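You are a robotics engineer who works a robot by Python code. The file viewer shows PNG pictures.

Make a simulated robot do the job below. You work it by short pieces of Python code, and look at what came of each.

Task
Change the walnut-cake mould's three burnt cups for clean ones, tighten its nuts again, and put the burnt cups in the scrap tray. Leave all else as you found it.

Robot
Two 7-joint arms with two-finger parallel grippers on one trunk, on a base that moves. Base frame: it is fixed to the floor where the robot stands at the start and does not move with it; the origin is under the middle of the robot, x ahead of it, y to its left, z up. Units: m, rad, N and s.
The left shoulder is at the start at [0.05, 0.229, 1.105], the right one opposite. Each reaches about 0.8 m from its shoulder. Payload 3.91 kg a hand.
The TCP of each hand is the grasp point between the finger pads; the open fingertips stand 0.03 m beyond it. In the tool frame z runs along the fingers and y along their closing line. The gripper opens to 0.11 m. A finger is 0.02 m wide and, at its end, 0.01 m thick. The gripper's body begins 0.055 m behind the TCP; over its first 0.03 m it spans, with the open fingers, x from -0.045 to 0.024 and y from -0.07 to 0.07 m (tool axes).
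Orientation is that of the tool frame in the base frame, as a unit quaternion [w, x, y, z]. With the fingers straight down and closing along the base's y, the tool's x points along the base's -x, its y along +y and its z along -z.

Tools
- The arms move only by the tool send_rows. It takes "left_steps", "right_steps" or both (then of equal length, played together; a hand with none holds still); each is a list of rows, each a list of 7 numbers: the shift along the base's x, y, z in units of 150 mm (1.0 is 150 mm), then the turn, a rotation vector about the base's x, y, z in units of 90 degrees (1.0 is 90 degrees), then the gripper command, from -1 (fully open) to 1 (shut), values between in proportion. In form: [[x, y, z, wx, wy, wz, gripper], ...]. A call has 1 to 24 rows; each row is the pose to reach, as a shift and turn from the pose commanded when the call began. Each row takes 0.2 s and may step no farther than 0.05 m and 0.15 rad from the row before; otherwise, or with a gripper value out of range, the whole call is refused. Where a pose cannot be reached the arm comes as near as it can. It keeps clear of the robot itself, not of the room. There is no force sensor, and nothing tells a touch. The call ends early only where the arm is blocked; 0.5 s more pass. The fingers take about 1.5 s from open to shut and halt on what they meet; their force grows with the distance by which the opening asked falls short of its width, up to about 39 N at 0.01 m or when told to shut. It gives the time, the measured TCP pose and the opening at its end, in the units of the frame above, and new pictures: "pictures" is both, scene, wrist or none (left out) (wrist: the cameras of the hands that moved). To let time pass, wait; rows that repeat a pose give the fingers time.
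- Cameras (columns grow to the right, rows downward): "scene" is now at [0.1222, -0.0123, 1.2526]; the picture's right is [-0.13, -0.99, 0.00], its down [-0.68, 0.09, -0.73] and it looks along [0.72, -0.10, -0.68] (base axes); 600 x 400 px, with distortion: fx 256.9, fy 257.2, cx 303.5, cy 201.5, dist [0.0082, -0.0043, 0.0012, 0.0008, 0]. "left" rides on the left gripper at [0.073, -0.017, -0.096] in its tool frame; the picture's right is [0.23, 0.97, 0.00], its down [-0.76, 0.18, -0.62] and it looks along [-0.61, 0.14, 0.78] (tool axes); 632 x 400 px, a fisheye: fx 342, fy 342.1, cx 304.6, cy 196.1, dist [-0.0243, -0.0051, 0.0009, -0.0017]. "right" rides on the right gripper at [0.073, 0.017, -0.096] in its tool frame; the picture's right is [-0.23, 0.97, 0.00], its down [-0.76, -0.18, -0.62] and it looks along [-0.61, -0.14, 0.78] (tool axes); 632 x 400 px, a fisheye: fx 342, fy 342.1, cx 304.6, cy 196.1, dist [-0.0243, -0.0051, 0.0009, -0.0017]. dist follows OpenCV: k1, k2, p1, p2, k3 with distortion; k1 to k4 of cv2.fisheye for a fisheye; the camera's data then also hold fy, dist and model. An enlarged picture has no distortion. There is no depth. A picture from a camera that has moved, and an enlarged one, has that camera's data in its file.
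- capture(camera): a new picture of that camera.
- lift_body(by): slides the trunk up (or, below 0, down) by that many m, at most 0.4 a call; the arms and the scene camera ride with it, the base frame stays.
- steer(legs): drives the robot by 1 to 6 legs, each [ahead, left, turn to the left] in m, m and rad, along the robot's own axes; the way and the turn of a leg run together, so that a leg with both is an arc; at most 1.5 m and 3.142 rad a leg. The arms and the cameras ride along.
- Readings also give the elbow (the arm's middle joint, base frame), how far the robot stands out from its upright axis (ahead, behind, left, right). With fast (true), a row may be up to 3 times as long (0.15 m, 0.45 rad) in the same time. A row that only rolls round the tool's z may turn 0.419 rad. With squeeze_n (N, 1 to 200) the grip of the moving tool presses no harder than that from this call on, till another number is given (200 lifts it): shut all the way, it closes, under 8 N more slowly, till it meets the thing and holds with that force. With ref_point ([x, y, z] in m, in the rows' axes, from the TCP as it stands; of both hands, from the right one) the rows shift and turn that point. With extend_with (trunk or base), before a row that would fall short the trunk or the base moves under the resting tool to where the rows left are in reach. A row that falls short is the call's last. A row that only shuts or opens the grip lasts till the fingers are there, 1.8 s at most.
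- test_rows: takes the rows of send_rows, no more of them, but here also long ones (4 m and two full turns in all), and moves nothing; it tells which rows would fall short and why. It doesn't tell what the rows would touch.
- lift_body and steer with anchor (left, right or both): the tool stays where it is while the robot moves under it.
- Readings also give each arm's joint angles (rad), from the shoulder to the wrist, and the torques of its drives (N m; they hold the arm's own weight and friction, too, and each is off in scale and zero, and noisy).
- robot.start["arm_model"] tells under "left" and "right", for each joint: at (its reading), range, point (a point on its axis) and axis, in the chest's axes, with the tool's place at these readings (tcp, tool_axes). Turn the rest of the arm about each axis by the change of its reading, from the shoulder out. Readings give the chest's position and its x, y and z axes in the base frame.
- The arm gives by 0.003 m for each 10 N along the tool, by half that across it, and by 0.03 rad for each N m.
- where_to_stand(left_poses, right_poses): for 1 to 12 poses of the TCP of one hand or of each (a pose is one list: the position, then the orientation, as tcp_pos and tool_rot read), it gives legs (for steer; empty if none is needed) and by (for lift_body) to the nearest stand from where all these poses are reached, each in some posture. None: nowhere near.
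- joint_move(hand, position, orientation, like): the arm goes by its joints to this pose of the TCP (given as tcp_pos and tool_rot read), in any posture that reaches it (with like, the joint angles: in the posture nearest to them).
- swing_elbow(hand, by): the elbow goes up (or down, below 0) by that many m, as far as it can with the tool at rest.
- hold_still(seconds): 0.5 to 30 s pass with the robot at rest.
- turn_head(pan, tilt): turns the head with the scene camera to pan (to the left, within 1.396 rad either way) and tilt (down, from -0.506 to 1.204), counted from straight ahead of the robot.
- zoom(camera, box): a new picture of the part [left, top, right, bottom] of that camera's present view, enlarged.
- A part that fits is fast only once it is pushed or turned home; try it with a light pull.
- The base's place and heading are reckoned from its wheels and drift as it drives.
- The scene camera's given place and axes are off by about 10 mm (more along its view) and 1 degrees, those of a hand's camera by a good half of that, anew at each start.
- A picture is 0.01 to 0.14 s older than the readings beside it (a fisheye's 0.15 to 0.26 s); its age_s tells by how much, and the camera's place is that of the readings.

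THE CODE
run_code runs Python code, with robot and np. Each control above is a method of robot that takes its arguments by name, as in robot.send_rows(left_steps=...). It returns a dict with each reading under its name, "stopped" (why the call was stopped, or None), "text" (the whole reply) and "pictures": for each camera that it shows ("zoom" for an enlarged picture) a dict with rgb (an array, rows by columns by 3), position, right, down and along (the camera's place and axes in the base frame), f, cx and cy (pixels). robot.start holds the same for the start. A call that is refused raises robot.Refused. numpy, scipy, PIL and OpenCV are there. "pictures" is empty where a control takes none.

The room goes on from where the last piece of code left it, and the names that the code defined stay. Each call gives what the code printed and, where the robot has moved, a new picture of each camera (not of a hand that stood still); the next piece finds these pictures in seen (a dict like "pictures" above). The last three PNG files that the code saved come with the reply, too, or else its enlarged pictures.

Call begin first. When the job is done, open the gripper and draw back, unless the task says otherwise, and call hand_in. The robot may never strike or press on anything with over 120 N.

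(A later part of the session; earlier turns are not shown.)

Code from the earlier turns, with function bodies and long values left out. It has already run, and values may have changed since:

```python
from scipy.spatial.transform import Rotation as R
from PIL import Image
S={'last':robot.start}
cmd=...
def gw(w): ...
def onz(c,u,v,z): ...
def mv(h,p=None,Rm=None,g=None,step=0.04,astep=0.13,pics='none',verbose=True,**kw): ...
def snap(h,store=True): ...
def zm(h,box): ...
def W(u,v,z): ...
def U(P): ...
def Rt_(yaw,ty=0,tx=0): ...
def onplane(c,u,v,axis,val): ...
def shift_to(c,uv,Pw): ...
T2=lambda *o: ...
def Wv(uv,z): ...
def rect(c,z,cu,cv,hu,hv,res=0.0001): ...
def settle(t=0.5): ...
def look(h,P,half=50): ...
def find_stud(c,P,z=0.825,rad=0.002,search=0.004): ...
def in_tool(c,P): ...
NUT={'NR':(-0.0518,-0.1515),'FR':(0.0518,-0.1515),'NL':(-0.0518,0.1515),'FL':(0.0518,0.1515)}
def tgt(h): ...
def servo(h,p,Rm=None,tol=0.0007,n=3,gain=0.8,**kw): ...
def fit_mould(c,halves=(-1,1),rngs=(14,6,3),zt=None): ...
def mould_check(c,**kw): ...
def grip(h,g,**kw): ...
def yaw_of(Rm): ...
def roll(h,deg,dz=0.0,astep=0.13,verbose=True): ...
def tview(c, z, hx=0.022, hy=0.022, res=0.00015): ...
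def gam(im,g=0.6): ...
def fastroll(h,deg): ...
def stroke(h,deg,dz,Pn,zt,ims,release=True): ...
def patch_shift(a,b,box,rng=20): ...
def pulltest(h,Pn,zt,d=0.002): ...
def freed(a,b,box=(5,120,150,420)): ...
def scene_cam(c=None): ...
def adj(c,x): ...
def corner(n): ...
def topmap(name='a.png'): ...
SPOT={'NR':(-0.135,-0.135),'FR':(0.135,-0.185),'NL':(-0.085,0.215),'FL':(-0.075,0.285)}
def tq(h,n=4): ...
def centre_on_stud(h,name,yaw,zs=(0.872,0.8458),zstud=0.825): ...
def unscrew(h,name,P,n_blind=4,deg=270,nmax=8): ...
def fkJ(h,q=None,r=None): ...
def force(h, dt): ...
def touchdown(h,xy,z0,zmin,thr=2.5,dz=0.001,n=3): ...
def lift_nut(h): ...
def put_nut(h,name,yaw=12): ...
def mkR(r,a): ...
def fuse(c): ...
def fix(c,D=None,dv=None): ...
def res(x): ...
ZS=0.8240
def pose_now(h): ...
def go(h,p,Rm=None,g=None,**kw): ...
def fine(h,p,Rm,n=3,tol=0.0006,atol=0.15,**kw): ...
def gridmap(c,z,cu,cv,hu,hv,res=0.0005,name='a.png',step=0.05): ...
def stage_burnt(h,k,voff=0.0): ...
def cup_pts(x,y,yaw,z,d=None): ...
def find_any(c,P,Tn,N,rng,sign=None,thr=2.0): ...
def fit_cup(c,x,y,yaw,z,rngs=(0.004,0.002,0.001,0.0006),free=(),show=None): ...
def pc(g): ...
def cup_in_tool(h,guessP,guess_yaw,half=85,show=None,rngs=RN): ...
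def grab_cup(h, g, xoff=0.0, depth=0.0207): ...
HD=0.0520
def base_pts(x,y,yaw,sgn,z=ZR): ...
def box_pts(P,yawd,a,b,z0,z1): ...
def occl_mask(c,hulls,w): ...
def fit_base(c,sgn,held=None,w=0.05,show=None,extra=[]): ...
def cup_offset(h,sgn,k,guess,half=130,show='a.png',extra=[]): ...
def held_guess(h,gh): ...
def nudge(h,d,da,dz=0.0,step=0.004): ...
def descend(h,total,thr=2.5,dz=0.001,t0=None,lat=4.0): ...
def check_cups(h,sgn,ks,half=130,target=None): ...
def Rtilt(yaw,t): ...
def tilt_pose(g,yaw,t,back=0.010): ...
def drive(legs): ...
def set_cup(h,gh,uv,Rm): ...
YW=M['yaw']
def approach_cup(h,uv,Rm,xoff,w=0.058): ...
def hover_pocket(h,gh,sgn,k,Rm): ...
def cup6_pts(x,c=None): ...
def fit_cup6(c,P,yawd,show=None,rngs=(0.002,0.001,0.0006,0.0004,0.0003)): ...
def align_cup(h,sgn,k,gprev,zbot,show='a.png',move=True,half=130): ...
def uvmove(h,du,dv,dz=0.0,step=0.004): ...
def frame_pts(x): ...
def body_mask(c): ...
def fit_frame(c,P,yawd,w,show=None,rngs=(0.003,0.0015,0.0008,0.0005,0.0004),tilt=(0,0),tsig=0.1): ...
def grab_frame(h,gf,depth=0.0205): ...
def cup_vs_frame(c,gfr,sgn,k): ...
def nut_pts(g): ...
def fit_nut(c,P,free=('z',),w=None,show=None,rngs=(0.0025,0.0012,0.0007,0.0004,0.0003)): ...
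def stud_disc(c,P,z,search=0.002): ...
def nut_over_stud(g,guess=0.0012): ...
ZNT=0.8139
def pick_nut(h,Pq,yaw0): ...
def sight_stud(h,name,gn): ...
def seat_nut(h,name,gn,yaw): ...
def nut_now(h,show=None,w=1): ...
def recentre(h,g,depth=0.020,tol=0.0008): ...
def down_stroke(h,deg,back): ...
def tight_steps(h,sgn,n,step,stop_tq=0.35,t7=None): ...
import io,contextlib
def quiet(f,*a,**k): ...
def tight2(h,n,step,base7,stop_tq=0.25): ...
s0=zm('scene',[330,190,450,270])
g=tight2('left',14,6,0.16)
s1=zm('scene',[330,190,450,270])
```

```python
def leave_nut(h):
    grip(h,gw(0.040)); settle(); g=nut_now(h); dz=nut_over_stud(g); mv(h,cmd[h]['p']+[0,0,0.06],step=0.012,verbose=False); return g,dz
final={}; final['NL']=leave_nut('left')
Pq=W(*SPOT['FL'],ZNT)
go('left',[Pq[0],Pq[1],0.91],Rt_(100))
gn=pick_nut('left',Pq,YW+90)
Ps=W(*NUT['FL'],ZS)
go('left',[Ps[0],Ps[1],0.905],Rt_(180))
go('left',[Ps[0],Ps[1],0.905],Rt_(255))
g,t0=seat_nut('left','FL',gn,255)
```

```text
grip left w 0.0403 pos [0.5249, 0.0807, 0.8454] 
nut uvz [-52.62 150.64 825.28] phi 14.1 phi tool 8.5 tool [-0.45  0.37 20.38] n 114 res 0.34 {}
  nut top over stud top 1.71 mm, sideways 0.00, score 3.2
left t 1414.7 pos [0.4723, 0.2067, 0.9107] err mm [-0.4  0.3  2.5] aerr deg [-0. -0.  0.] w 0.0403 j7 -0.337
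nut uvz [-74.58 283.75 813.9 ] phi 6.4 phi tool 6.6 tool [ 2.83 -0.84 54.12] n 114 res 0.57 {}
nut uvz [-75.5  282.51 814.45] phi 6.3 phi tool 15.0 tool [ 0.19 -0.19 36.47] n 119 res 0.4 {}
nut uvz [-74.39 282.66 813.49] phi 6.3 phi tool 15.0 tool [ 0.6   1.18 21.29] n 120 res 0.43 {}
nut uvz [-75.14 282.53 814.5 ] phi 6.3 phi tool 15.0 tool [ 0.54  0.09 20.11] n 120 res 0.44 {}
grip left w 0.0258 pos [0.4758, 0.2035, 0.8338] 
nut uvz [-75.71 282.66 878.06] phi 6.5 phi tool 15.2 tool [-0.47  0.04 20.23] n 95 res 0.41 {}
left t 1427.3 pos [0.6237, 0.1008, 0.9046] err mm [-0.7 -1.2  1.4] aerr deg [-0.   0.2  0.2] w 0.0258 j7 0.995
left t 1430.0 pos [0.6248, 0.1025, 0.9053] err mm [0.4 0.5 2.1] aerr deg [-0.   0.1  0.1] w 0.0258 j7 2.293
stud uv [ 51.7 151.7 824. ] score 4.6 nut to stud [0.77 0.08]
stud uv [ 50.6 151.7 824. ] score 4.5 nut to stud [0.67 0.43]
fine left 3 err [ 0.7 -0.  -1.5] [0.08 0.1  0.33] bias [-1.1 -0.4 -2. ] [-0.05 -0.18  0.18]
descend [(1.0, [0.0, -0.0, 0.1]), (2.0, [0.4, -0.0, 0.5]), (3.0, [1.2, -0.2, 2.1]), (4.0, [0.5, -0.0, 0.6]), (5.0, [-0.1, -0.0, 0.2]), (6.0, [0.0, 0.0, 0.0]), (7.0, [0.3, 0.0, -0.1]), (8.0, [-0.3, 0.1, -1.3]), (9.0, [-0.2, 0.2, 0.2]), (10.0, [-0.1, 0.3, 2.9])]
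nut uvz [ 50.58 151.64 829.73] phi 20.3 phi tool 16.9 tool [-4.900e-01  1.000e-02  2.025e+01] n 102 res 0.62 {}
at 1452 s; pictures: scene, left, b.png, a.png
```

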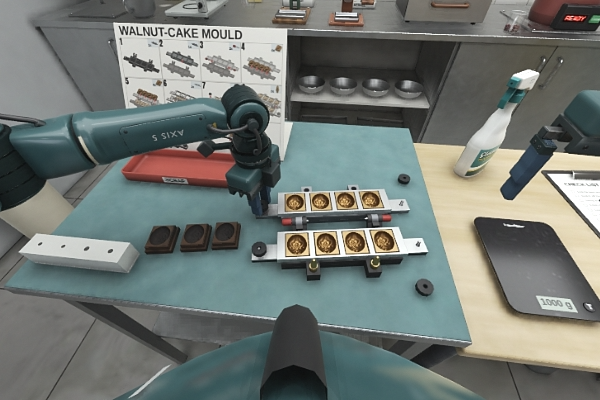

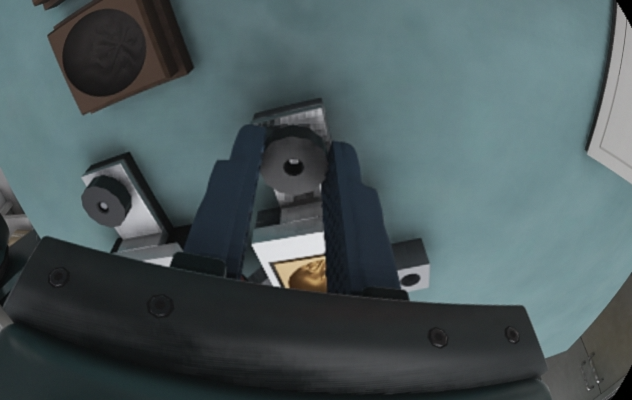

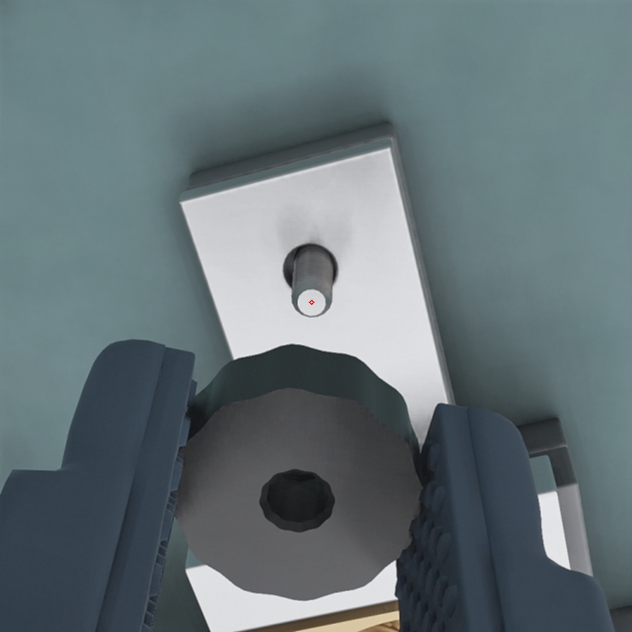

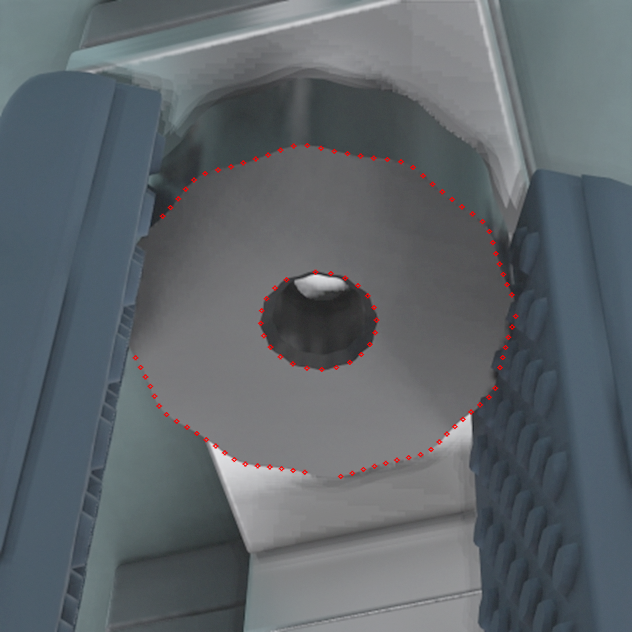

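```python
def run_down(h):
    mv(h,cmd[h]['p']+[0,0,0.0005],verbose=False)
    roll(h,-270,dz=-0.00075); g=nut_now(h)
    a,b=pulltest(h,g['P'],0); sh=patch_shift(a['rgb'],b['rgb'],(2,130,120,460),15); print(sh)
    assert abs(sh[0])+abs(sh[1])<3
    for i in range(3): g,dz=down_stroke(h,270,270)
    left=(dz-0.00188)/0.001*360; print('left to go',left)
    assert left<450
    if left>280:
        g,dz=down_stroke(h,270,270); left=(dz-0.00188)/0.001*360; back=270
    else: back=270
    return g,dz,left
g,dz,left=run_down('left')
Image.fromarray(gam(g['c']['rgb'])).save('a.png'); print(left)
```

```text
roll -270 yaw -14.8 err [-0.4 -1.3  0.7] aerr [-0.1  0.3 -0.1] w 0.0251 tq [15.62, -2.37, 5.44, -0.25, 0.18, -0.09, 0.14] j7 -2.419
nut uvz [ 50.47 151.67 828.67] phi 24.0 phi tool 20.9 tool [1.000e-02 3.000e-02 2.028e+01] n 87 res 0.42 {}
  pull: dz read -0.0 dtq [ 1.   0.6  0.9 -0.  -0.  -0.1 -0.1]
(0, 0, 1.0)
grip left w 0.0401 pos [0.6254, 0.1032, 0.8499] 
nut uvz [ 51.32 151.8  829.36] phi 24.0 phi tool 20.8 tool [ 0.48  0.3  19.6 ] n 116 res 0.47 {}
grip left w 0.025 pos [0.6252, 0.1018, 0.8477] 
roll -270 yaw -14.8 err [-0.5 -1.1  0.6] aerr [ 0.  -0.1  0. ] w 0.025 tq [15.38, -1.78, 5.65, 0.72, 0.4, -0.08, 0.11] j7 -2.412
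nut uvz [ 50.21 150.91 828.49] phi 25.4 phi tool 22.3 tool [ 0.55  0.04 19.56] n 89 res 0.23 {}
  nut top over stud top 4.38 mm, sideways 0.02, score 4.9
grip left w 0.0399 pos [0.6248, 0.1012, 0.8482] 
nut uvz [ 51.39 151.59 827.78] phi 25.3 phi tool 22.1 tool [ 0.4  -0.26 19.44] n 117 res 0.29 {}
grip left w 0.0247 pos [0.6251, 0.102, 0.847] 
roll -270 yaw -14.8 err [-1.  -0.2  0.2] aerr [-0.1  0.  -0.2] w 0.0247 tq [16.06, -0.76, 5.32, -0.46, -0.03, 0.26, 0.16] j7 -2.419
nut uvz [ 49.96 151.56 827.51] phi 25.3 phi tool 22.4 tool [ 0.29  0.03 19.47] n 86 res 0.25 {}
  nut top over stud top 3.46 mm, sideways 0.01, score 7.6
grip left w 0.0401 pos [0.6254, 0.1037, 0.8477] 
nut uvz [ 50.98 151.89 827.27] phi 25.3 phi tool 21.9 tool [ 1.000e-02 -7.000e-02  1.996e+01] n 117 res 0.27 {}
grip left w 0.0251 pos [0.6247, 0.1027, 0.8479] 
roll -270 yaw -14.8 err [-0.  -1.5  0.8] aerr [ 0.2  0.  -0.1] w 0.0251 tq [15.94, -1.72, 5.93, -0.02, 0.07, -0.2, 0.1] j7 -2.416
nut uvz [ 50.75 151.17 826.99] phi 25.2 phi tool 22.1 tool [-0.14  0.05 20.03] n 88 res 0.28 {}
  nut top over stud top 2.80 mm, sideways 0.00, score 8.9
left to go 332.31927917751057
grip left w 0.0403 pos [0.6254, 0.1008, 0.8469] 
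nut uvz [ 50.95 151.08 826.02] phi 25.0 phi tool 21.8 tool [ 0.65  0.19 19.59] n 118 res 0.3 {}
grip left w 0.0251 pos [0.6254, 0.1004, 0.8465] 
roll -270 yaw -14.8 err [-1.  -0.2  1. ] aerr [0.2 0.  0.1] w 0.0251 tq [15.61, -1.86, 6.0, 0.09, 0.2, -0.26, 0.22] j7 -2.41
nut uvz [ 49.67 151.83 825.92] phi 25.4 phi tool 22.1 tool [ 0.63  0.05 19.5 ] n 89 res 0.2 {}
  nut top over stud top 2.10 mm, sideways 0.01, score 9.2
77.97764938606919
at 1519 s; pictures: scene, left, a.png
```

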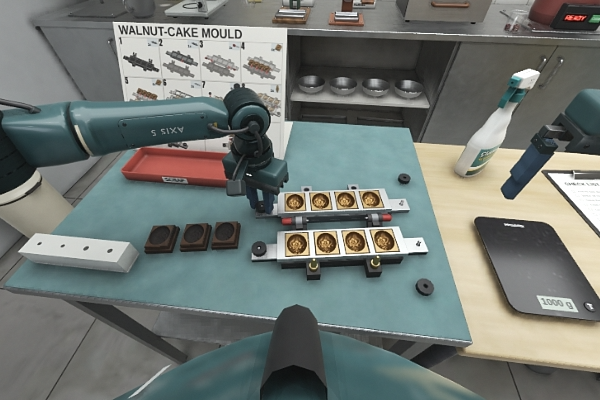

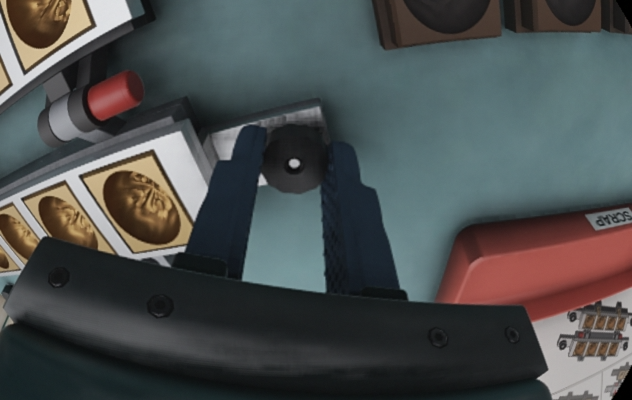

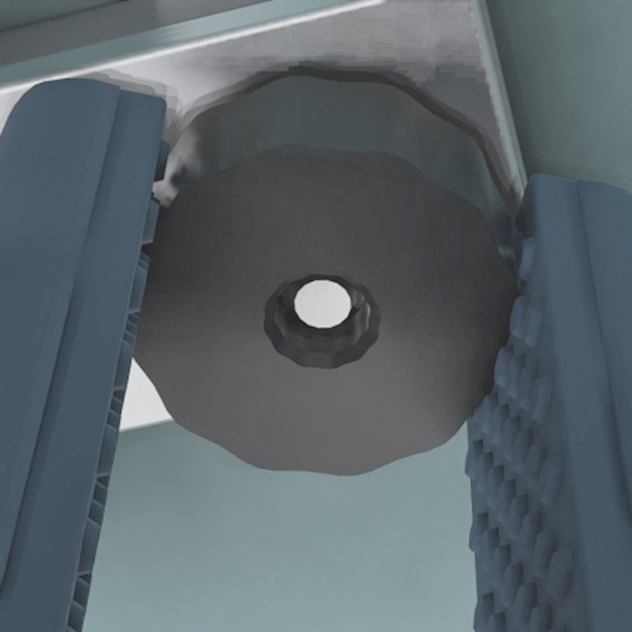

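```python
g,dz=down_stroke('left',90,120)
leave_nut('left')
go('left',W(0.0,0.27,0.99),Rt_(15)); go('left',[0.47,0.32,1.03],Rt_(15))
Pq=W(*SPOT['FR'],ZNT)
go('right',[0.68,-0.21,0.96],Rt_(-20),g=gw(0.04))
gn=pick_nut('right',Pq,YW-30)
Ps=W(*NUT['FR'],ZS)
go('right',[Ps[0],Ps[1],0.905],Rt_(18))
g,t0=seat_nut('right','FR',gn,18)
print(S['last']['right_joint angles'])
```

```text
grip left w 0.0401 pos [0.6243, 0.1022, 0.8463] 
nut uvz [ 50.52 150.27 825.29] phi 25.4 phi tool 22.1 tool [ 0.76 -0.29 19.81] n 113 res 0.23 {}
grip left w 0.0264 pos [0.6249, 0.1023, 0.846] 
roll -90 yaw 15.2 err [-0.  -0.7 -0.4] aerr [ 0.1 -0.2  0.2] w 0.0264 tq [14.64, -2.39, 4.95, 0.81, 0.48, -0.17, 0.05] j7 -1.883
nut uvz [ 50.83 151.47 825.49] phi 25.5 phi tool 22.1 tool [ 0.8   0.04 19.77] n 96 res 0.22 {}
  nut top over stud top 1.86 mm, sideways 0.01, score 9.1
grip left w 0.0394 pos [0.6243, 0.1024, 0.8449] 
nut uvz [ 50.39 151.65 825.38] phi 25.3 phi tool 22.1 tool [-0.   -0.81 19.32] n 113 res 0.23 {}
  nut top over stud top 1.90 mm, sideways 0.02, score 9.9
left t 1530.0 pos [0.5522, 0.2062, 0.9933] err mm [ 2.5 -0.4  5.3] aerr deg [ 0.2 -0.1 -0. ] w 0.0394 j7 -1.958
left t 1531.3 pos [0.4692, 0.3202, 1.0306] err mm [0.3 0.6 2.6] aerr deg [ 0.1 -0.2 -0. ] w 0.0394 j7 -2.21
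right t 1532.7 pos [0.6815, -0.209, 0.9612] err mm [-0.1  0.1  0.7] aerr deg [ 0.2 -0.1 -0.1] w 0.0403 j7 -1.787
nut uvz [ 134.26 -186.17  813.9 ] phi 3.4 phi tool 3.6 tool [-0.79 -1.75 51.57] n 118 res 0.44 {}
nut uvz [ 134.62 -185.53  814.3 ] phi 3.3 phi tool 14.6 tool [-0.39 -0.59 35.3 ] n 119 res 0.43 {}
nut uvz [ 134.09 -186.08  813.96] phi 3.2 phi tool 14.6 tool [ 0.56  0.36 21.07] n 120 res 0.47 {}
nut uvz [ 134.48 -186.23  813.91] phi 3.2 phi tool 14.6 tool [ 0.54  0.38 20.1 ] n 120 res 0.5 {}
grip right w 0.0259 pos [0.7762, -0.2123, 0.8343] 
nut uvz [ 129.68 -171.88  899.66] phi 15.8 phi tool 27.2 tool [13.36  6.47 -1.54] n 2 res 0.0 {}
right t 1544.8 pos [0.6889, -0.1941, 0.9037] err mm [-1.5 -0.4 -1.8] aerr deg [ 0.3 -0.  -0. ] w 0.0 j7 -2.429
stud uv [  52.  -152.7  824. ] score 4.5 nut to stud [14.8  -3.11]
stud uv [  51.4 -152.4  824. ] score 4.7 nut to stud [14.85 -4.21]
Traceback (most recent call last):
  File "code118", line 10, in <module>
    g,t0=seat_nut('right','FR',gn,18)
         ~~~~~~~~^^^^^^^^^^^^^^^^^^^^
  File "code108", line 13, in seat_nut
    c=fine(h,[p[0],p[1],zt],Rt_(yaw),step=0.006,n=3,tol=0.0005)
  File "code52", line 10, in fine
    assert np.abs(e).max()<0.006 and np.degrees(np.abs(ea).max())<2,(e,ea)
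           ^^^^^^^^^^^^^^^^^^^^^^^^^^^^^^^^^^^^^^^^^^^^^^^^^^^^^^^^
AssertionError: (array([ 0.00424825, -0.00093469, -0.01725377]), array([-0.00800524, -0.02633083,  0.0019751 ]))
at 1550 s; pictures: scene, right, left, a.png, b.png
```

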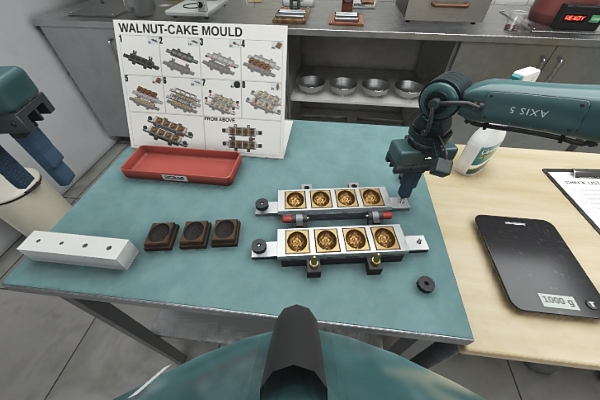

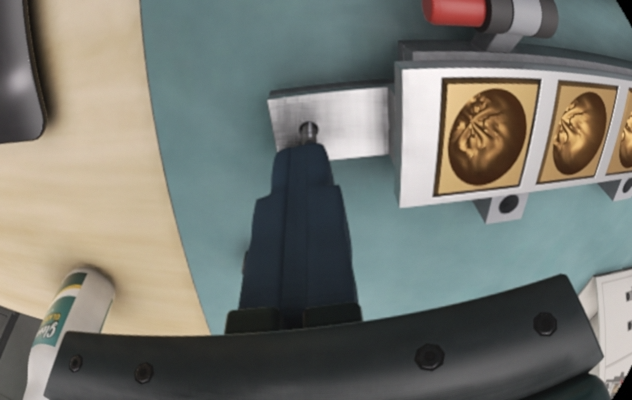

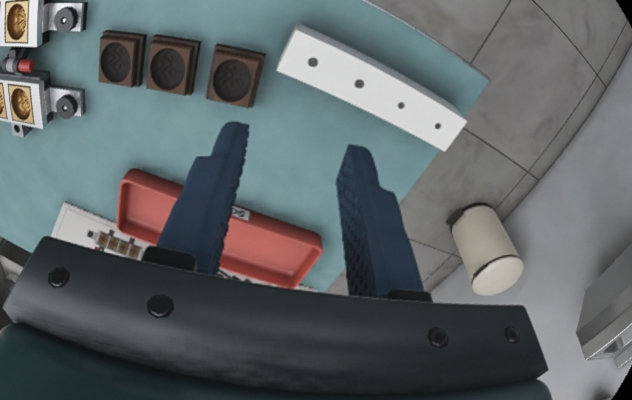

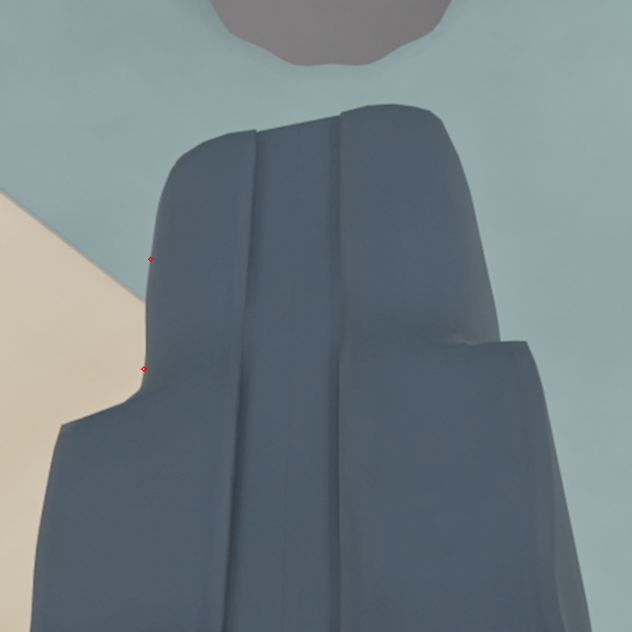

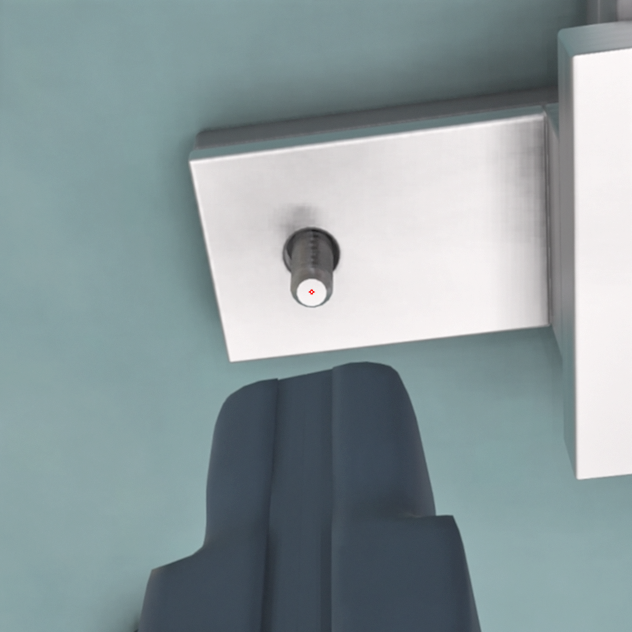

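```python
tA=np.array(S['last']['right_joint torques']); print(S['last']['right_tcp_pos'],tgt('right'),tA)
mv('right',cmd['right']['p']+[0,0,0.07],step=0.015); settle()
print('force it had',np.round(force('right',tA-tq('right',4)),1))
grip('right',gw(0.06)); go('right',W(0.06,-0.16,0.93),Rt_(12)); settle()
a=look('right',W(HD,-0.1515,0.82),70); b=look('right',W(*SPOT['FR'],ZNT),70)
Image.fromarray(np.hstack([gam(a['rgb'],0.8),gam(b['rgb'],0.8)])).save('a.png')
mould_check(fix(snap('right',False)))
```

```text
[0.699, -0.1964, 0.8547] [ 0.70361313 -0.19768788  0.83686183] [ 2.54 -1.53 -0.05 -2.35 -2.24 -2.5   0.05]
right t 1551.1 pos [0.7049, -0.1976, 0.9072] err mm [-0.3 -0.8 -0.2] aerr deg [ 0.3  0.1 -0.1] w 0.0 j7 -2.484
force it had [-15.1  -4.1  30.4]
grip right w 0.0593 pos [0.7044, -0.1976, 0.9071] 
right t 1554.8 pos [0.6979, -0.2036, 0.9292] err mm [-2.2 -3.3 -1.3] aerr deg [ 0.3 -0.1  0.1] w 0.0593 j7 -2.374
mould shift mm [-1.4 -1.8] dyaw 0.24 n 72 res 0.13
at 1555 s; pictures: scene, right, left, a.png
```

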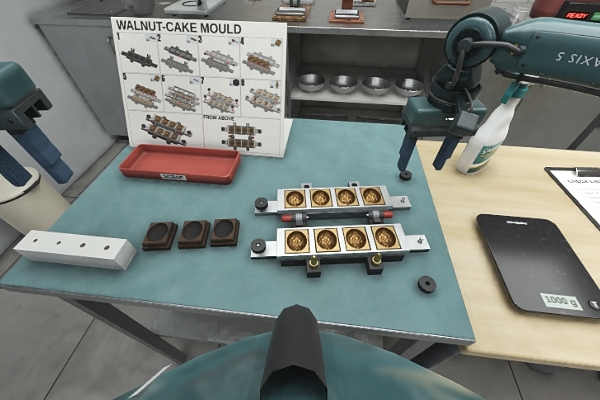

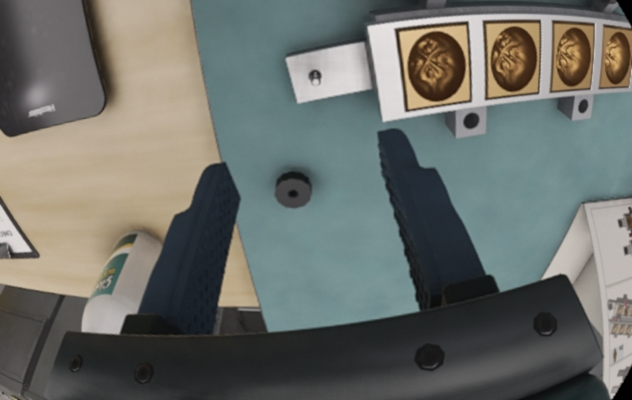

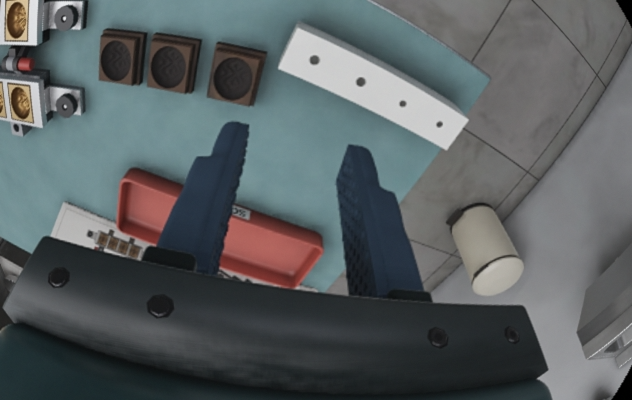

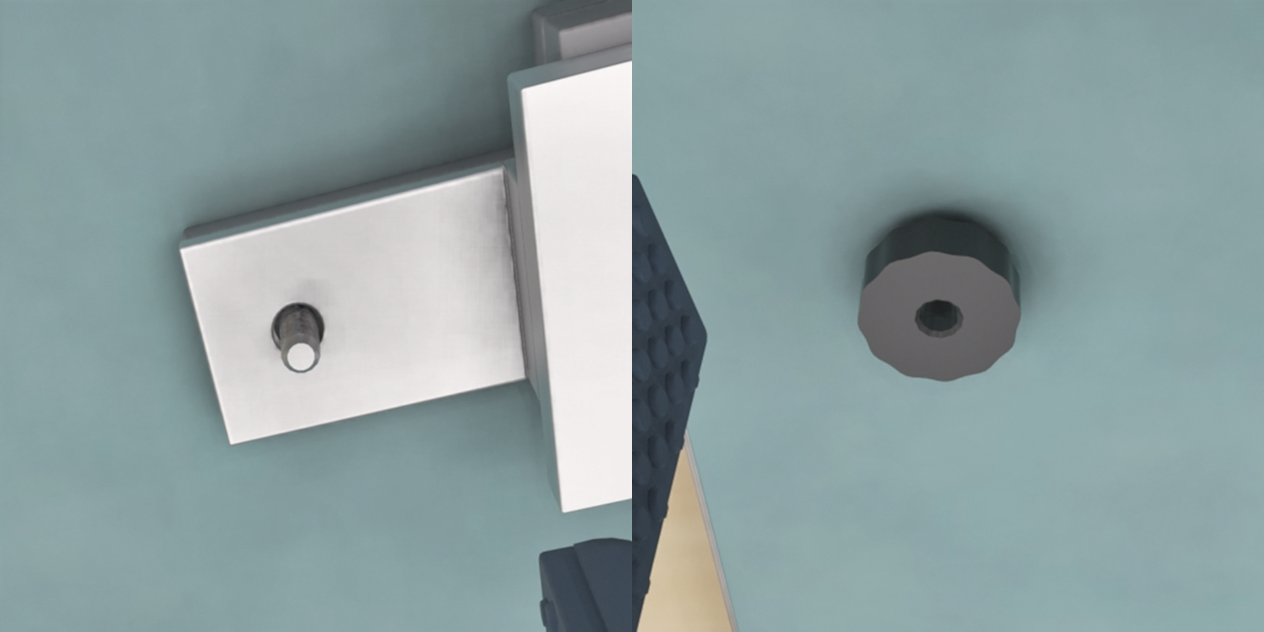

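```python
def held_ok(h,depth=0.0195,show=None):
    w=S['last'][h+'_width']; assert 0.023<w<0.029,('nut lost',w)
    g=nut_now(h,show=show); assert g['n']>60 and g['res']<1.0 and np.abs(g['tool']-[0,0,depth]).max()<0.0025,'nut moved'
    return g
def pick_nut(h,Pq,yaw0,phit=7,depth=0.0192):
    go(h,[Pq[0],Pq[1],0.90],Rt_(yaw0),g=gw(0.040),verbose=False)
    go(h,[Pq[0],Pq[1],0.868],step=0.012,verbose=False); settle()
    g=fit_nut(look(h,Pq,55),Pq,free=(),rngs=(0.006,0.003,0.0012,0.0007,0.0004)); assert g['n']>90 and g['res']<1
    dy=(g['phit']-phit+15)%30-15
    mv(h,cmd[h]['p']+np.r_[g['rel'][:2],-0.018],R.from_euler('z',dy,degrees=True)*cmd[h]['R'],step=0.008,verbose=False); settle()
    g=fit_nut(look(h,g['P'],55),g['P'],w=1); assert np.abs(g['tool'][:2]).max()<0.003 and g['n']>90
    mv(h,cmd[h]['p']+g['rel']+[0,0,depth],step=0.005,verbose=False); settle()
    g=fit_nut(look(h,g['P'],55),g['P'],w=1); assert g['n']>90
    if np.abs(g['tool']-[0,0,depth]).max()>0.0007:
        mv(h,cmd[h]['p']+0.8*(g['rel']+[0,0,depth]),verbose=False); settle(); g=fit_nut(look(h,g['P'],55),g['P'],w=1)
    grip(h,1.0); settle(); held_ok(h)
    mv(h,cmd[h]['p']+[0,0,0.003],step=0.001,verbose=False); settle(); held_ok(h)
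    settle(1.5); g=held_ok(h,show='a.png'); print(S['last'][h+'_width'])
    return g
Pq=onz(b,939-632,318,ZNT); print(U(Pq))
gn=pick_nut('right',Pq,YW-20)
```

```text
[ 0.13491395 -0.18704256  0.8139    ]
nut uvz [ 136.14 -187.57  813.9 ] phi 21.3 phi tool 11.3 tool [-2.07 -0.99 53.92] n 119 res 0.59 {}
nut uvz [ 135.5  -186.95  814.51] phi 21.5 phi tool 7.4 tool [ 0.8   0.19 35.58] n 120 res 0.42 {}
nut uvz [ 134.8  -187.24  814.04] phi 21.5 phi tool 7.4 tool [ 0.19  0.31 19.09] n 119 res 0.42 {}
grip right w 0.0267 pos [0.7773, -0.2134, 0.8339] 
nut uvz [ 134.68 -187.68  813.9 ] phi 21.3 phi tool 7.2 tool [ 0.29 -0.21 19.43] n 98 res 0.5 {}
nut uvz [ 134.68 -186.6   817.26] phi 21.1 phi tool 7.1 tool [ 0.27 -0.22 19.46] n 100 res 0.49 {}
nut uvz [ 134.7  -186.5   817.04] phi 21.2 phi tool 7.1 tool [ 0.22 -0.22 19.53] n 97 res 0.46 {}
0.0267
at 1565 s; pictures: scene, right, a.png
```

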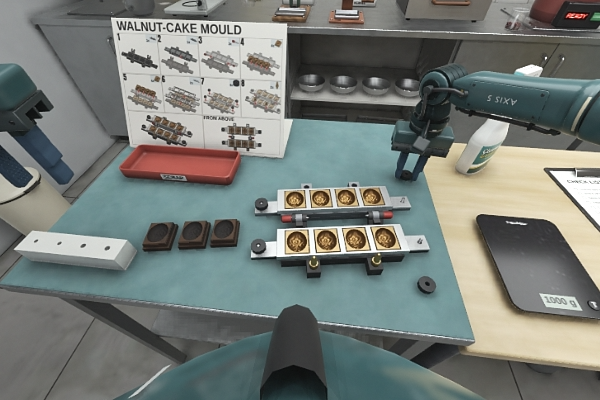

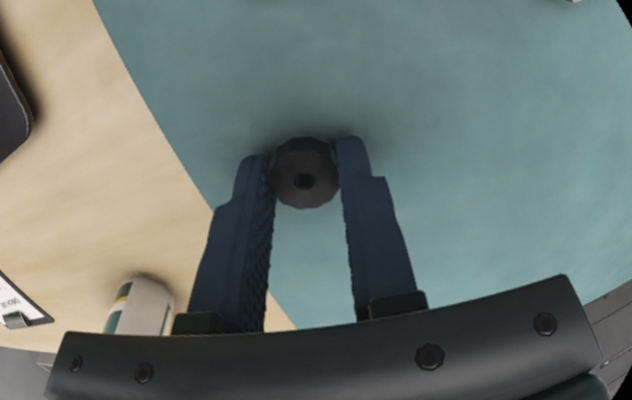

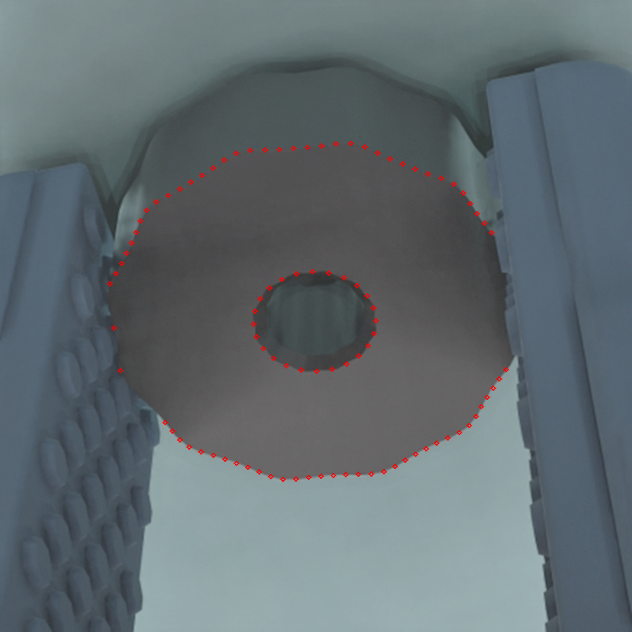

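```python
def seat_nut(h,name,yaw):
    Ps=W(*NUT[name],ZS); est=[]
    for z in(0.90,0.894):
        go(h,[Ps[0],Ps[1],z],Rt_(yaw),step=0.015,verbose=False); settle(); gn=held_ok(h); Pq,d,c=sight_stud(h,name,gn); est.append(Pq)
    assert np.linalg.norm(est[0]-est[1])<0.002
    Pq=np.mean(est,0); off=Rt_(yaw).apply([gn['tool'][0],gn['tool'][1],0]); p=Pq-off
    zt=ZS+0.0124+0.0025+gn['tool'][2]; assert zt>0.856
    c=fine(h,[p[0],p[1],zt],Rt_(yaw),step=0.006,n=3,tol=0.0005); held_ok(h)
    s_,F,t0=descend(h,0.015,thr=2.5,lat=6)
    g=nut_now(h,show='a.png'); return g,t0
mv('right',cmd['right']['p']+[0,0,0.02],step=0.004,verbose=False); settle(); held_ok('right')
p=tgt('right'); go('right',[p[0],p[1],0.90],step=0.008,verbose=False); settle(); held_ok('right')
g,t0=seat_nut('right','FR',18)
print(S['last']['right_joint angles'])
```

```text
nut uvz [ 135.29 -187.83  836.91] phi 21.3 phi tool 7.1 tool [ 0.29 -0.21 19.43] n 102 res 0.44 {}
nut uvz [ 135.79 -186.64  880.2 ] phi 21.2 phi tool 7.1 tool [ 0.23 -0.23 19.52] n 101 res 0.46 {}
nut uvz [  51.4  -150.77  878.55] phi 12.7 phi tool 7.0 tool [ 0.1  -0.26 19.71] n 104 res 0.46 {}
stud uv [  50.9 -153.1  824. ] score 4.5 nut to stud [ 0.01 -2.34]
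nut uvz [  52.35 -150.5   872.97] phi 12.5 phi tool 6.9 tool [ 0.15 -0.24 19.64] n 103 res 0.48 {}
stud uv [  51.9 -151.9  824. ] score 4.3 nut to stud [-0.17 -1.47]
fine right 3 err [-0.3  1.2 -0.9] [ 0.05  0.16 -0.28] bias [1.8 0.2 1.3] [-0.25  0.08 -0.22]
nut uvz [  51.1  -151.22  838.24] phi 12.8 phi tool 7.0 tool [ 0.34 -0.2  19.36] n 100 res 0.46 {}
descend [(1.0, [-0.1, -0.0, -0.3]), (2.0, [-0.0, -0.0, -0.0]), (3.0, [0.0, -0.1, 0.1]), (4.0, [-0.1, -0.0, -0.1]), (5.0, [0.1, -0.1, 0.0]), (6.0, [0.0, -0.1, -0.2]), (7.0, [-0.1, -0.2, 0.0]), (8.0, [0.0, -0.1, -0.1]), (9.0, [-0.6, 0.1, -0.6]), (10.0, [-0.4, 0.0, 0.3]), (11.0, [-0.2, -0.4, 2.8])]
nut uvz [  51.51 -152.59  830.27] phi 12.5 phi tool 6.7 tool [ 0.21 -0.25 19.56] n 105 res 0.47 {}
[1.684, 0.78, -1.859, 1.665, -1.506, 1.358, -2.414]
at 1594 s; pictures: scene, right, b.png, a.png
```

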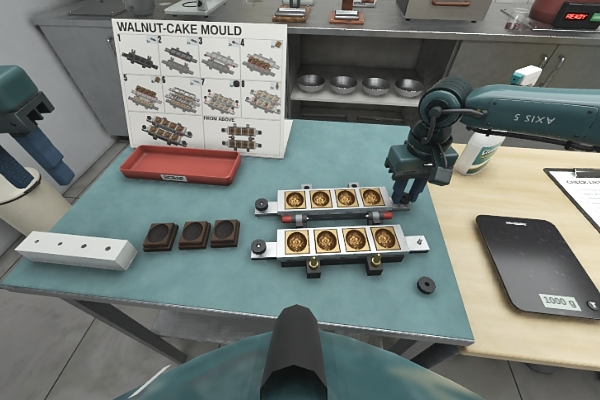

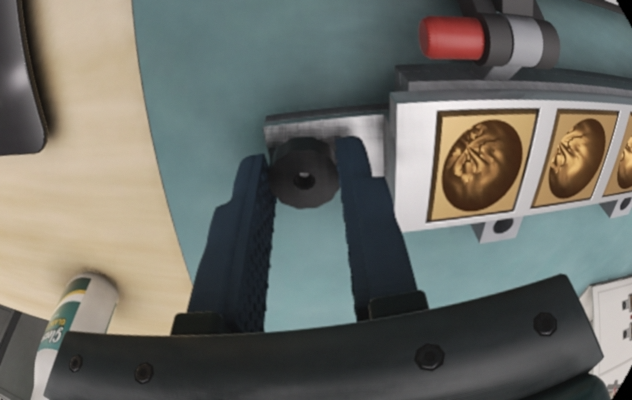

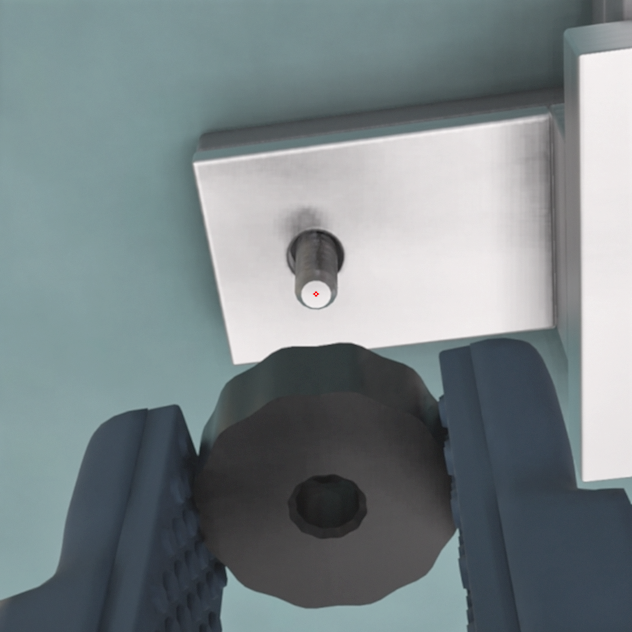

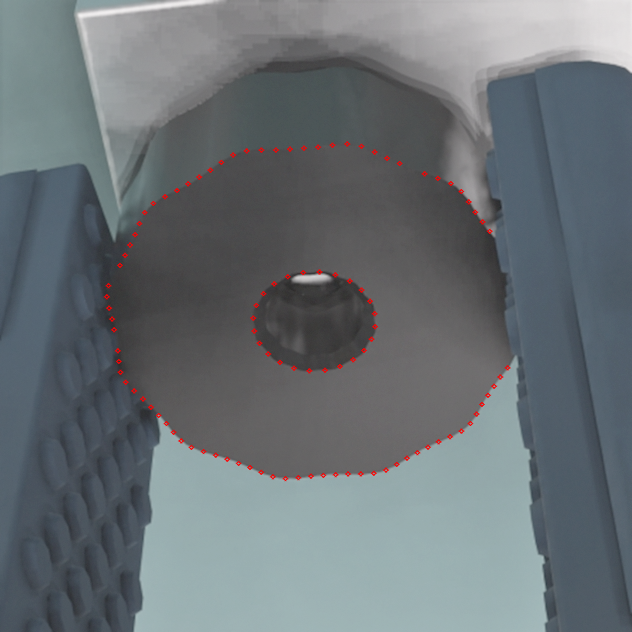

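```python
def recentre(h,g,depth=0.020,tol=0.0008):
    assert g['n']>80 and g['res']<1.0
    e=g['rel']+[0,0,depth]; assert np.abs(e).max()<0.004
    if np.abs(e).max()>tol: mv(h,cmd[h]['p']+0.7*e,verbose=False)
g,dz,left=run_down('right')
Image.fromarray(gam(g['c']['rgb'])).save('a.png'); print(left)
```

```text
roll -270 yaw 107.8 err [-0.8 -0.9  1.6] aerr [-0.1  0.2 -0.1] w 0.0267 tq [12.74, -0.83, 6.35, -0.63, 0.17, 0.26, 0.1] j7 2.292
nut uvz [  51.51 -152.56  829.54] phi 12.4 phi tool 6.6 tool [ 0.21 -0.26 19.58] n 98 res 0.43 {}
  pull: dz read 0.1 dtq [ 2.3  0.1  1.4 -0.4 -0.1  0.   0. ]
(0, 1, 0.96)
grip right w 0.0395 pos [0.6886, -0.195, 0.8483] 
nut uvz [  50.78 -152.37  828.86] phi 12.4 phi tool 6.7 tool [ 0.66 -0.22 18.9 ] n 119 res 0.46 {}
grip right w 0.0265 pos [0.6889, -0.195, 0.8487] 
roll -270 yaw 107.8 err [0.  0.3 0.7] aerr [0.3 0.5 0. ] w 0.0265 tq [14.05, -0.32, 7.01, -0.32, 0.14, 0.55, 0.02] j7 2.286
nut uvz [  52.06 -152.94  828.  ] phi 11.9 phi tool 6.0 tool [ 0.84 -0.25 19.06] n 95 res 0.42 {}
  nut top over stud top 4.33 mm, sideways 0.04, score 4.4
grip right w 0.0406 pos [0.6874, -0.1961, 0.8487] 
nut uvz [  51.78 -152.95  828.9 ] phi 11.8 phi tool 5.9 tool [-0.53 -0.55 19.27] n 119 res 0.4 {}
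grip right w 0.0263 pos [0.6876, -0.1965, 0.8487] 
roll -270 yaw 107.8 err [0.2 0.2 0.6] aerr [-0.3  0.3 -0.4] w 0.0263 tq [13.11, -1.73, 7.15, 0.11, 0.41, -0.26, 0.09] j7 2.297
nut uvz [  51.09 -152.15  827.09] phi 10.6 phi tool 5.2 tool [-0.4  -0.25 19.47] n 95 res 0.33 {}
  nut top over stud top 3.40 mm, sideways 0.00, score 6.0
grip right w 0.0404 pos [0.6882, -0.1945, 0.8472] 
nut uvz [  50.71 -151.92  826.83] phi 10.6 phi tool 4.8 tool [2.100e-01 1.000e-02 1.911e+01] n 119 res 0.28 {}
grip right w 0.0262 pos [0.6891, -0.1955, 0.8472] 
roll -270 yaw 107.8 err [-0.5 -0.   1.1] aerr [-0.1  0.4  0. ] w 0.0262 tq [13.14, -1.18, 6.86, -0.8, 0.05, 0.12, 0.11] j7 2.288
nut uvz [  50.97 -153.04  827.2 ] phi 10.7 phi tool 4.7 tool [ 0.26 -0.23 20.09] n 96 res 0.27 {}
  nut top over stud top 2.77 mm, sideways 0.02, score 7.2
left to go 321.44621554217787
grip right w 0.0403 pos [0.6876, -0.1956, 0.8475] 
nut uvz [  50.95 -152.22  826.69] phi 10.6 phi tool 4.7 tool [-2.000e-01  1.000e-02  1.961e+01] n 119 res 0.33 {}
grip right w 0.0262 pos [0.688, -0.1957, 0.8456] 
roll -270 yaw 107.8 err [ 1.7 -0.4  0.1] aerr [-0.   0.3  0.2] w 0.0262 tq [12.61, -1.79, 6.85, 0.01, 0.3, -0.19, 0.14] j7 2.29
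nut uvz [  52.66 -153.12  825.93] phi 9.8 phi tool 4.2 tool [-0.14 -0.24 19.77] n 92 res 0.31 {}
  nut top over stud top 2.04 mm, sideways 0.01, score 7.6
56.07038740410983
at 1662 s; pictures: scene, right, a.png
```

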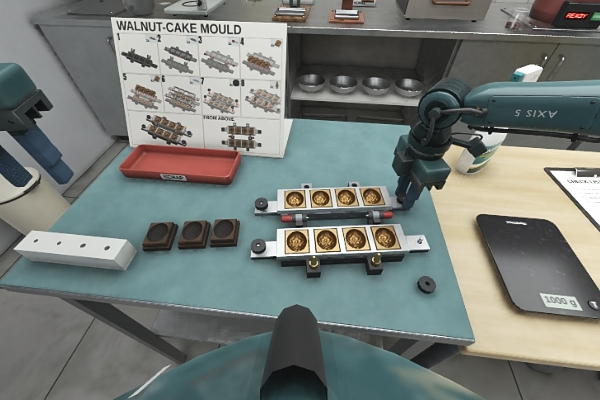

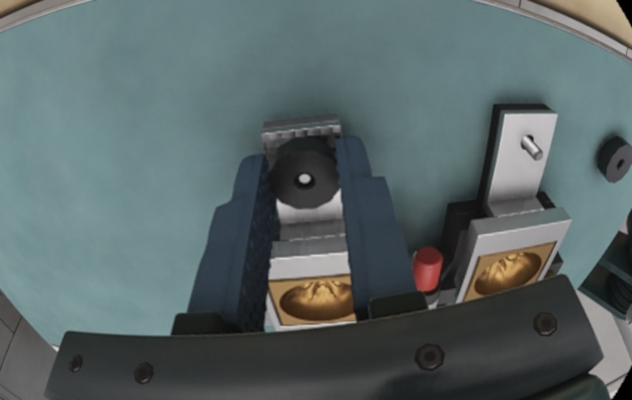

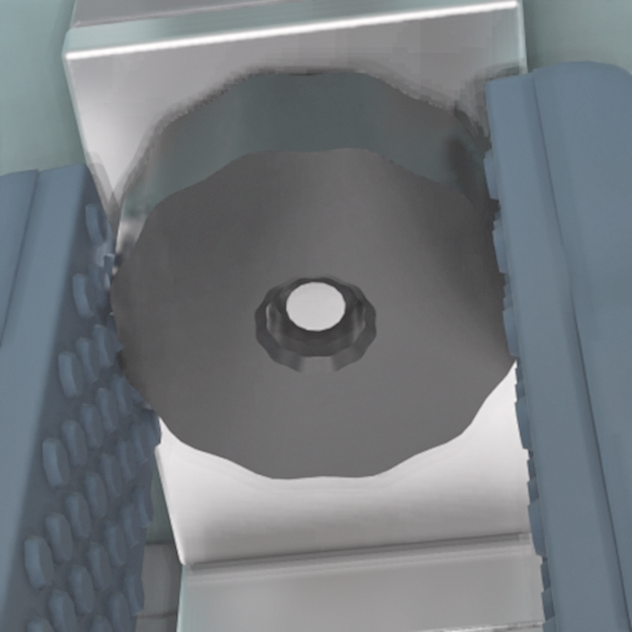

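```python
def tight3(h,n,step,base7,stop_tq=0.42):
    sg=1 if h=='right' else -1; prev=quiet(nut_now,h)['phid']; tot=0; stall=0; hist=[]
    for i in range(n):
        roll(h,-step,verbose=False); t1=sg*(S['last'][h+'_joint torques'][6]-base7); t=tq(h,2); hist.append(t1)
        g=quiet(nut_now,h); dz=quiet(nut_over_stud,g,0.002); d=(prev-g['phid']+8)%30-8; prev=g['phid']; tot+=d
        print('yaw %.1f  torque %.2f %.2f  nut turned %.1f (sum %.1f) phit %.1f  dz %.2f  w %.4f  tool'%(yaw_of(cmd[h]['R']),t1,sg*(t[6]-base7),d,tot,g['phit'],dz*1000,S['last'][h+'_width']),np.round(g['tool']*1000,1))
        stall=stall+1 if d<0.25*step else 0
        if np.mean(hist[-2:])>stop_tq or stall*step>=24 or abs(g['tool'][0])>0.003: print('stop'); break
    return g
grip('right',gw(0.04)); fastroll('right',267); settle(); b7r=tq('right',6)[6]; print(b7r)
g=nut_now('right'); recentre('right',g); grip('right',1.0)
roll('right',-70,dz=-0.0002)
s0=zm('scene',[240,190,360,270])
g=tight3('right',24,6,b7r)
s1=zm('scene',[240,190,360,270]); print(patch_shift(s0['rgb'],s1['rgb'],(200,380,40,200),30))
Image.fromarray(gam(g['c']['rgb'])).save('a.png')
```

```text
grip right w 0.0405 pos [0.6875, -0.1957, 0.8452] 
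0.07
nut uvz [  51.13 -151.99  825.7 ] phi 10.0 phi tool 7.2 tool [-0.37 -0.05 19.89] n 117 res 0.34 {}
grip right w 0.0264 pos [0.6875, -0.1954, 0.8462] 
roll -70 yaw -55.2 err [-0.1  1.4  0.3] aerr [-0.3 -0.5  0.1] w 0.0264 tq [12.81, 0.08, 6.91, 0.18, 0.34, 0.51, 0.16] j7 -1.136
yaw -61.2  torque 0.14 0.03  nut turned 5.9 (sum 5.9) phit 6.7  dz 1.89  w 0.0264  tool [-0.3 -0.2 19.8]
yaw -67.2  torque 0.11 0.09  nut turned 5.9 (sum 11.9) phit 7.0  dz 1.89  w 0.0264  tool [-0.3 -0.2 19.7]
yaw -73.2  torque 0.13 0.12  nut turned 6.3 (sum 18.1) phit 6.8  dz 1.89  w 0.0264  tool [-0.3 -0.3 19.8]
yaw -79.2  torque 0.14 0.07  nut turned 5.9 (sum 24.1) phit 6.9  dz 1.84  w 0.0264  tool [-0.3 -0.2 19.7]
yaw -85.2  torque 0.15 0.11  nut turned 6.2 (sum 30.3) phit 6.7  dz 1.82  w 0.0264  tool [-0.3 -0.2 19.8]
yaw -91.2  torque 0.19 0.09  nut turned 5.7 (sum 35.9) phit 6.8  dz 1.80  w 0.0264  tool [-0.3 -0.2 19.8]
yaw -97.2  torque 0.21 0.11  nut turned 6.2 (sum 42.1) phit 6.8  dz 1.80  w 0.0264  tool [-0.2 -0.2 19.7]
yaw -103.2  torque 0.19 0.15  nut turned 6.1 (sum 48.2) phit 6.7  dz 1.80  w 0.0264  tool [-0.3 -0.2 19.7]
yaw -109.2  torque 0.24 0.13  nut turned 5.7 (sum 53.9) phit 7.0  dz 1.76  w 0.0264  tool [-0.2 -0.2 19.7]
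yaw -115.2  torque 0.28 0.15  nut turned 6.4 (sum 60.3) phit 6.8  dz 1.76  w 0.0264  tool [-0.2 -0.2 19.7]
yaw -121.2  torque 0.23 0.14  nut turned 5.6 (sum 66.0) phit 6.9  dz 1.80  w 0.0264  tool [-0.3 -0.2 19.8]
yaw -127.2  torque 0.23 0.17  nut turned 5.9 (sum 71.9) phit 7.0  dz 1.75  w 0.0264  tool [-0.3 -0.2 19.8]
yaw -133.2  torque 0.29 0.18  nut turned 6.2 (sum 78.1) phit 6.6  dz 1.75  w 0.0264  tool [-0.3 -0.2 19.8]
yaw -139.2  torque 0.31 0.19  nut turned 5.7 (sum 83.8) phit 7.1  dz 1.77  w 0.0264  tool [-0.2 -0.2 19.8]
yaw -145.2  torque 0.30 0.17  nut turned 6.2 (sum 90.0) phit 6.8  dz 1.77  w 0.0264  tool [-0.3 -0.2 19.8]
yaw -151.2  torque 0.34 0.21  nut turned 5.5 (sum 95.5) phit 7.1  dz 1.72  w 0.0264  tool [-0.2 -0.2 19.8]
yaw -157.2  torque 0.34 0.21  nut turned 6.2 (sum 101.8) phit 6.9  dz 1.66  w 0.0264  tool [-0.2 -0.3 19.8]
yaw -163.2  torque 0.39 0.24  nut turned 6.0 (sum 107.8) phit 7.1  dz 1.71  w 0.0264  tool [-0.2 -0.2 19.8]
yaw -169.2  torque 0.38 0.27  nut turned 5.4 (sum 113.2) phit 7.4  dz 1.71  w 0.0264  tool [-0.2 -0.2 19.8]
yaw -175.2  torque 0.38 0.24  nut turned 6.3 (sum 119.5) phit 7.6  dz 1.72  w 0.0264  tool [-0.2 -0.3 19.8]
yaw 178.8  torque 0.42 0.25  nut turned 4.6 (sum 124.2) phit 8.6  dz 1.70  w 0.0265  tool [ 0.1 -0.2 19.8]
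yaw 172.8  torque 0.34 0.21  nut turned 0.8 (sum 124.9) phit 13.9  dz 1.72  w 0.0269  tool [ 1.1 -0.2 19.8]
yaw 166.8  torque 0.34 0.25  nut turned 1.1 (sum 126.0) phit 18.7  dz 1.72  w 0.0268  tool [ 1.3 -0.2 19.7]
yaw 160.8  torque 0.19 0.13  nut turned 0.2 (sum 126.2) phit 24.4  dz 1.72  w 0.0267  tool [ 1.3 -0.2 19.8]
(-3, -1, 0.99)
at 1699 s; pictures: scene, right, a.png
```

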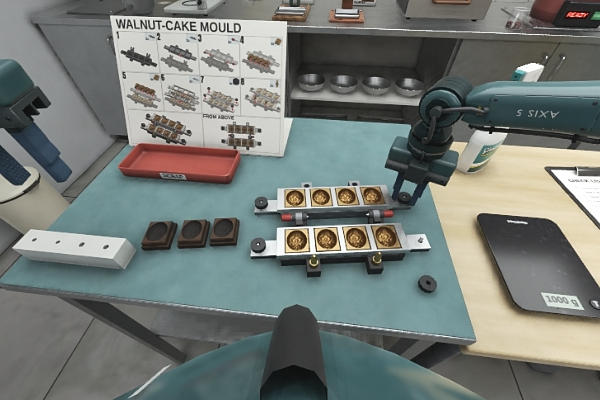

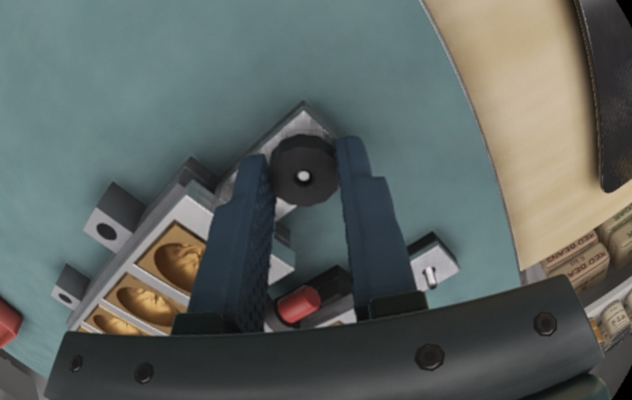

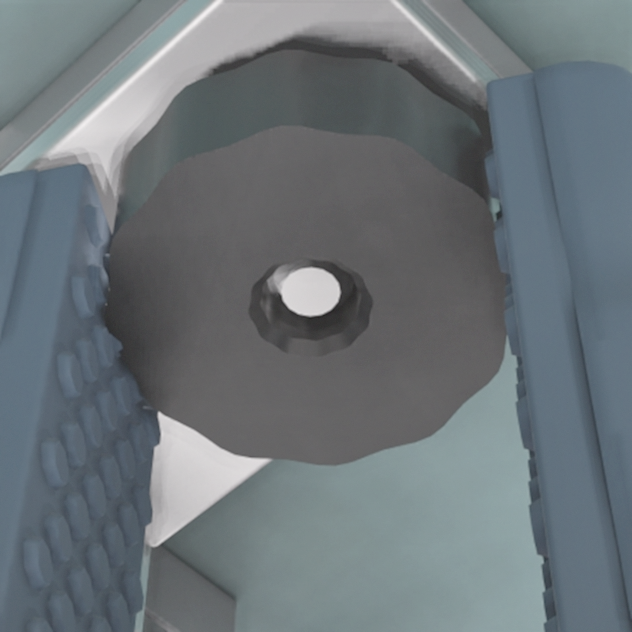

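```python
leave_nut('right')
print(yaw_of(cmd['right']['R']), cmd['right']['p'], S['last']['right_joint angles'])
```

```text
grip right w 0.0409 pos [0.6868, -0.1948, 0.8451] 
nut uvz [  51.7  -152.23  825.75] phi 23.5 phi tool 24.8 tool [ 1.32 -0.26 19.81] n 117 res 0.47 {}
  nut top over stud top 1.68 mm, sideways 0.00, score 8.1
160.77726195440684 [ 0.6899459  -0.19538298  0.90681007] [1.861, 0.78, -1.906, 1.681, -1.381, 1.424, 1.36]
at 1702 s; pictures: scene, right, 3433_zoom.png
```

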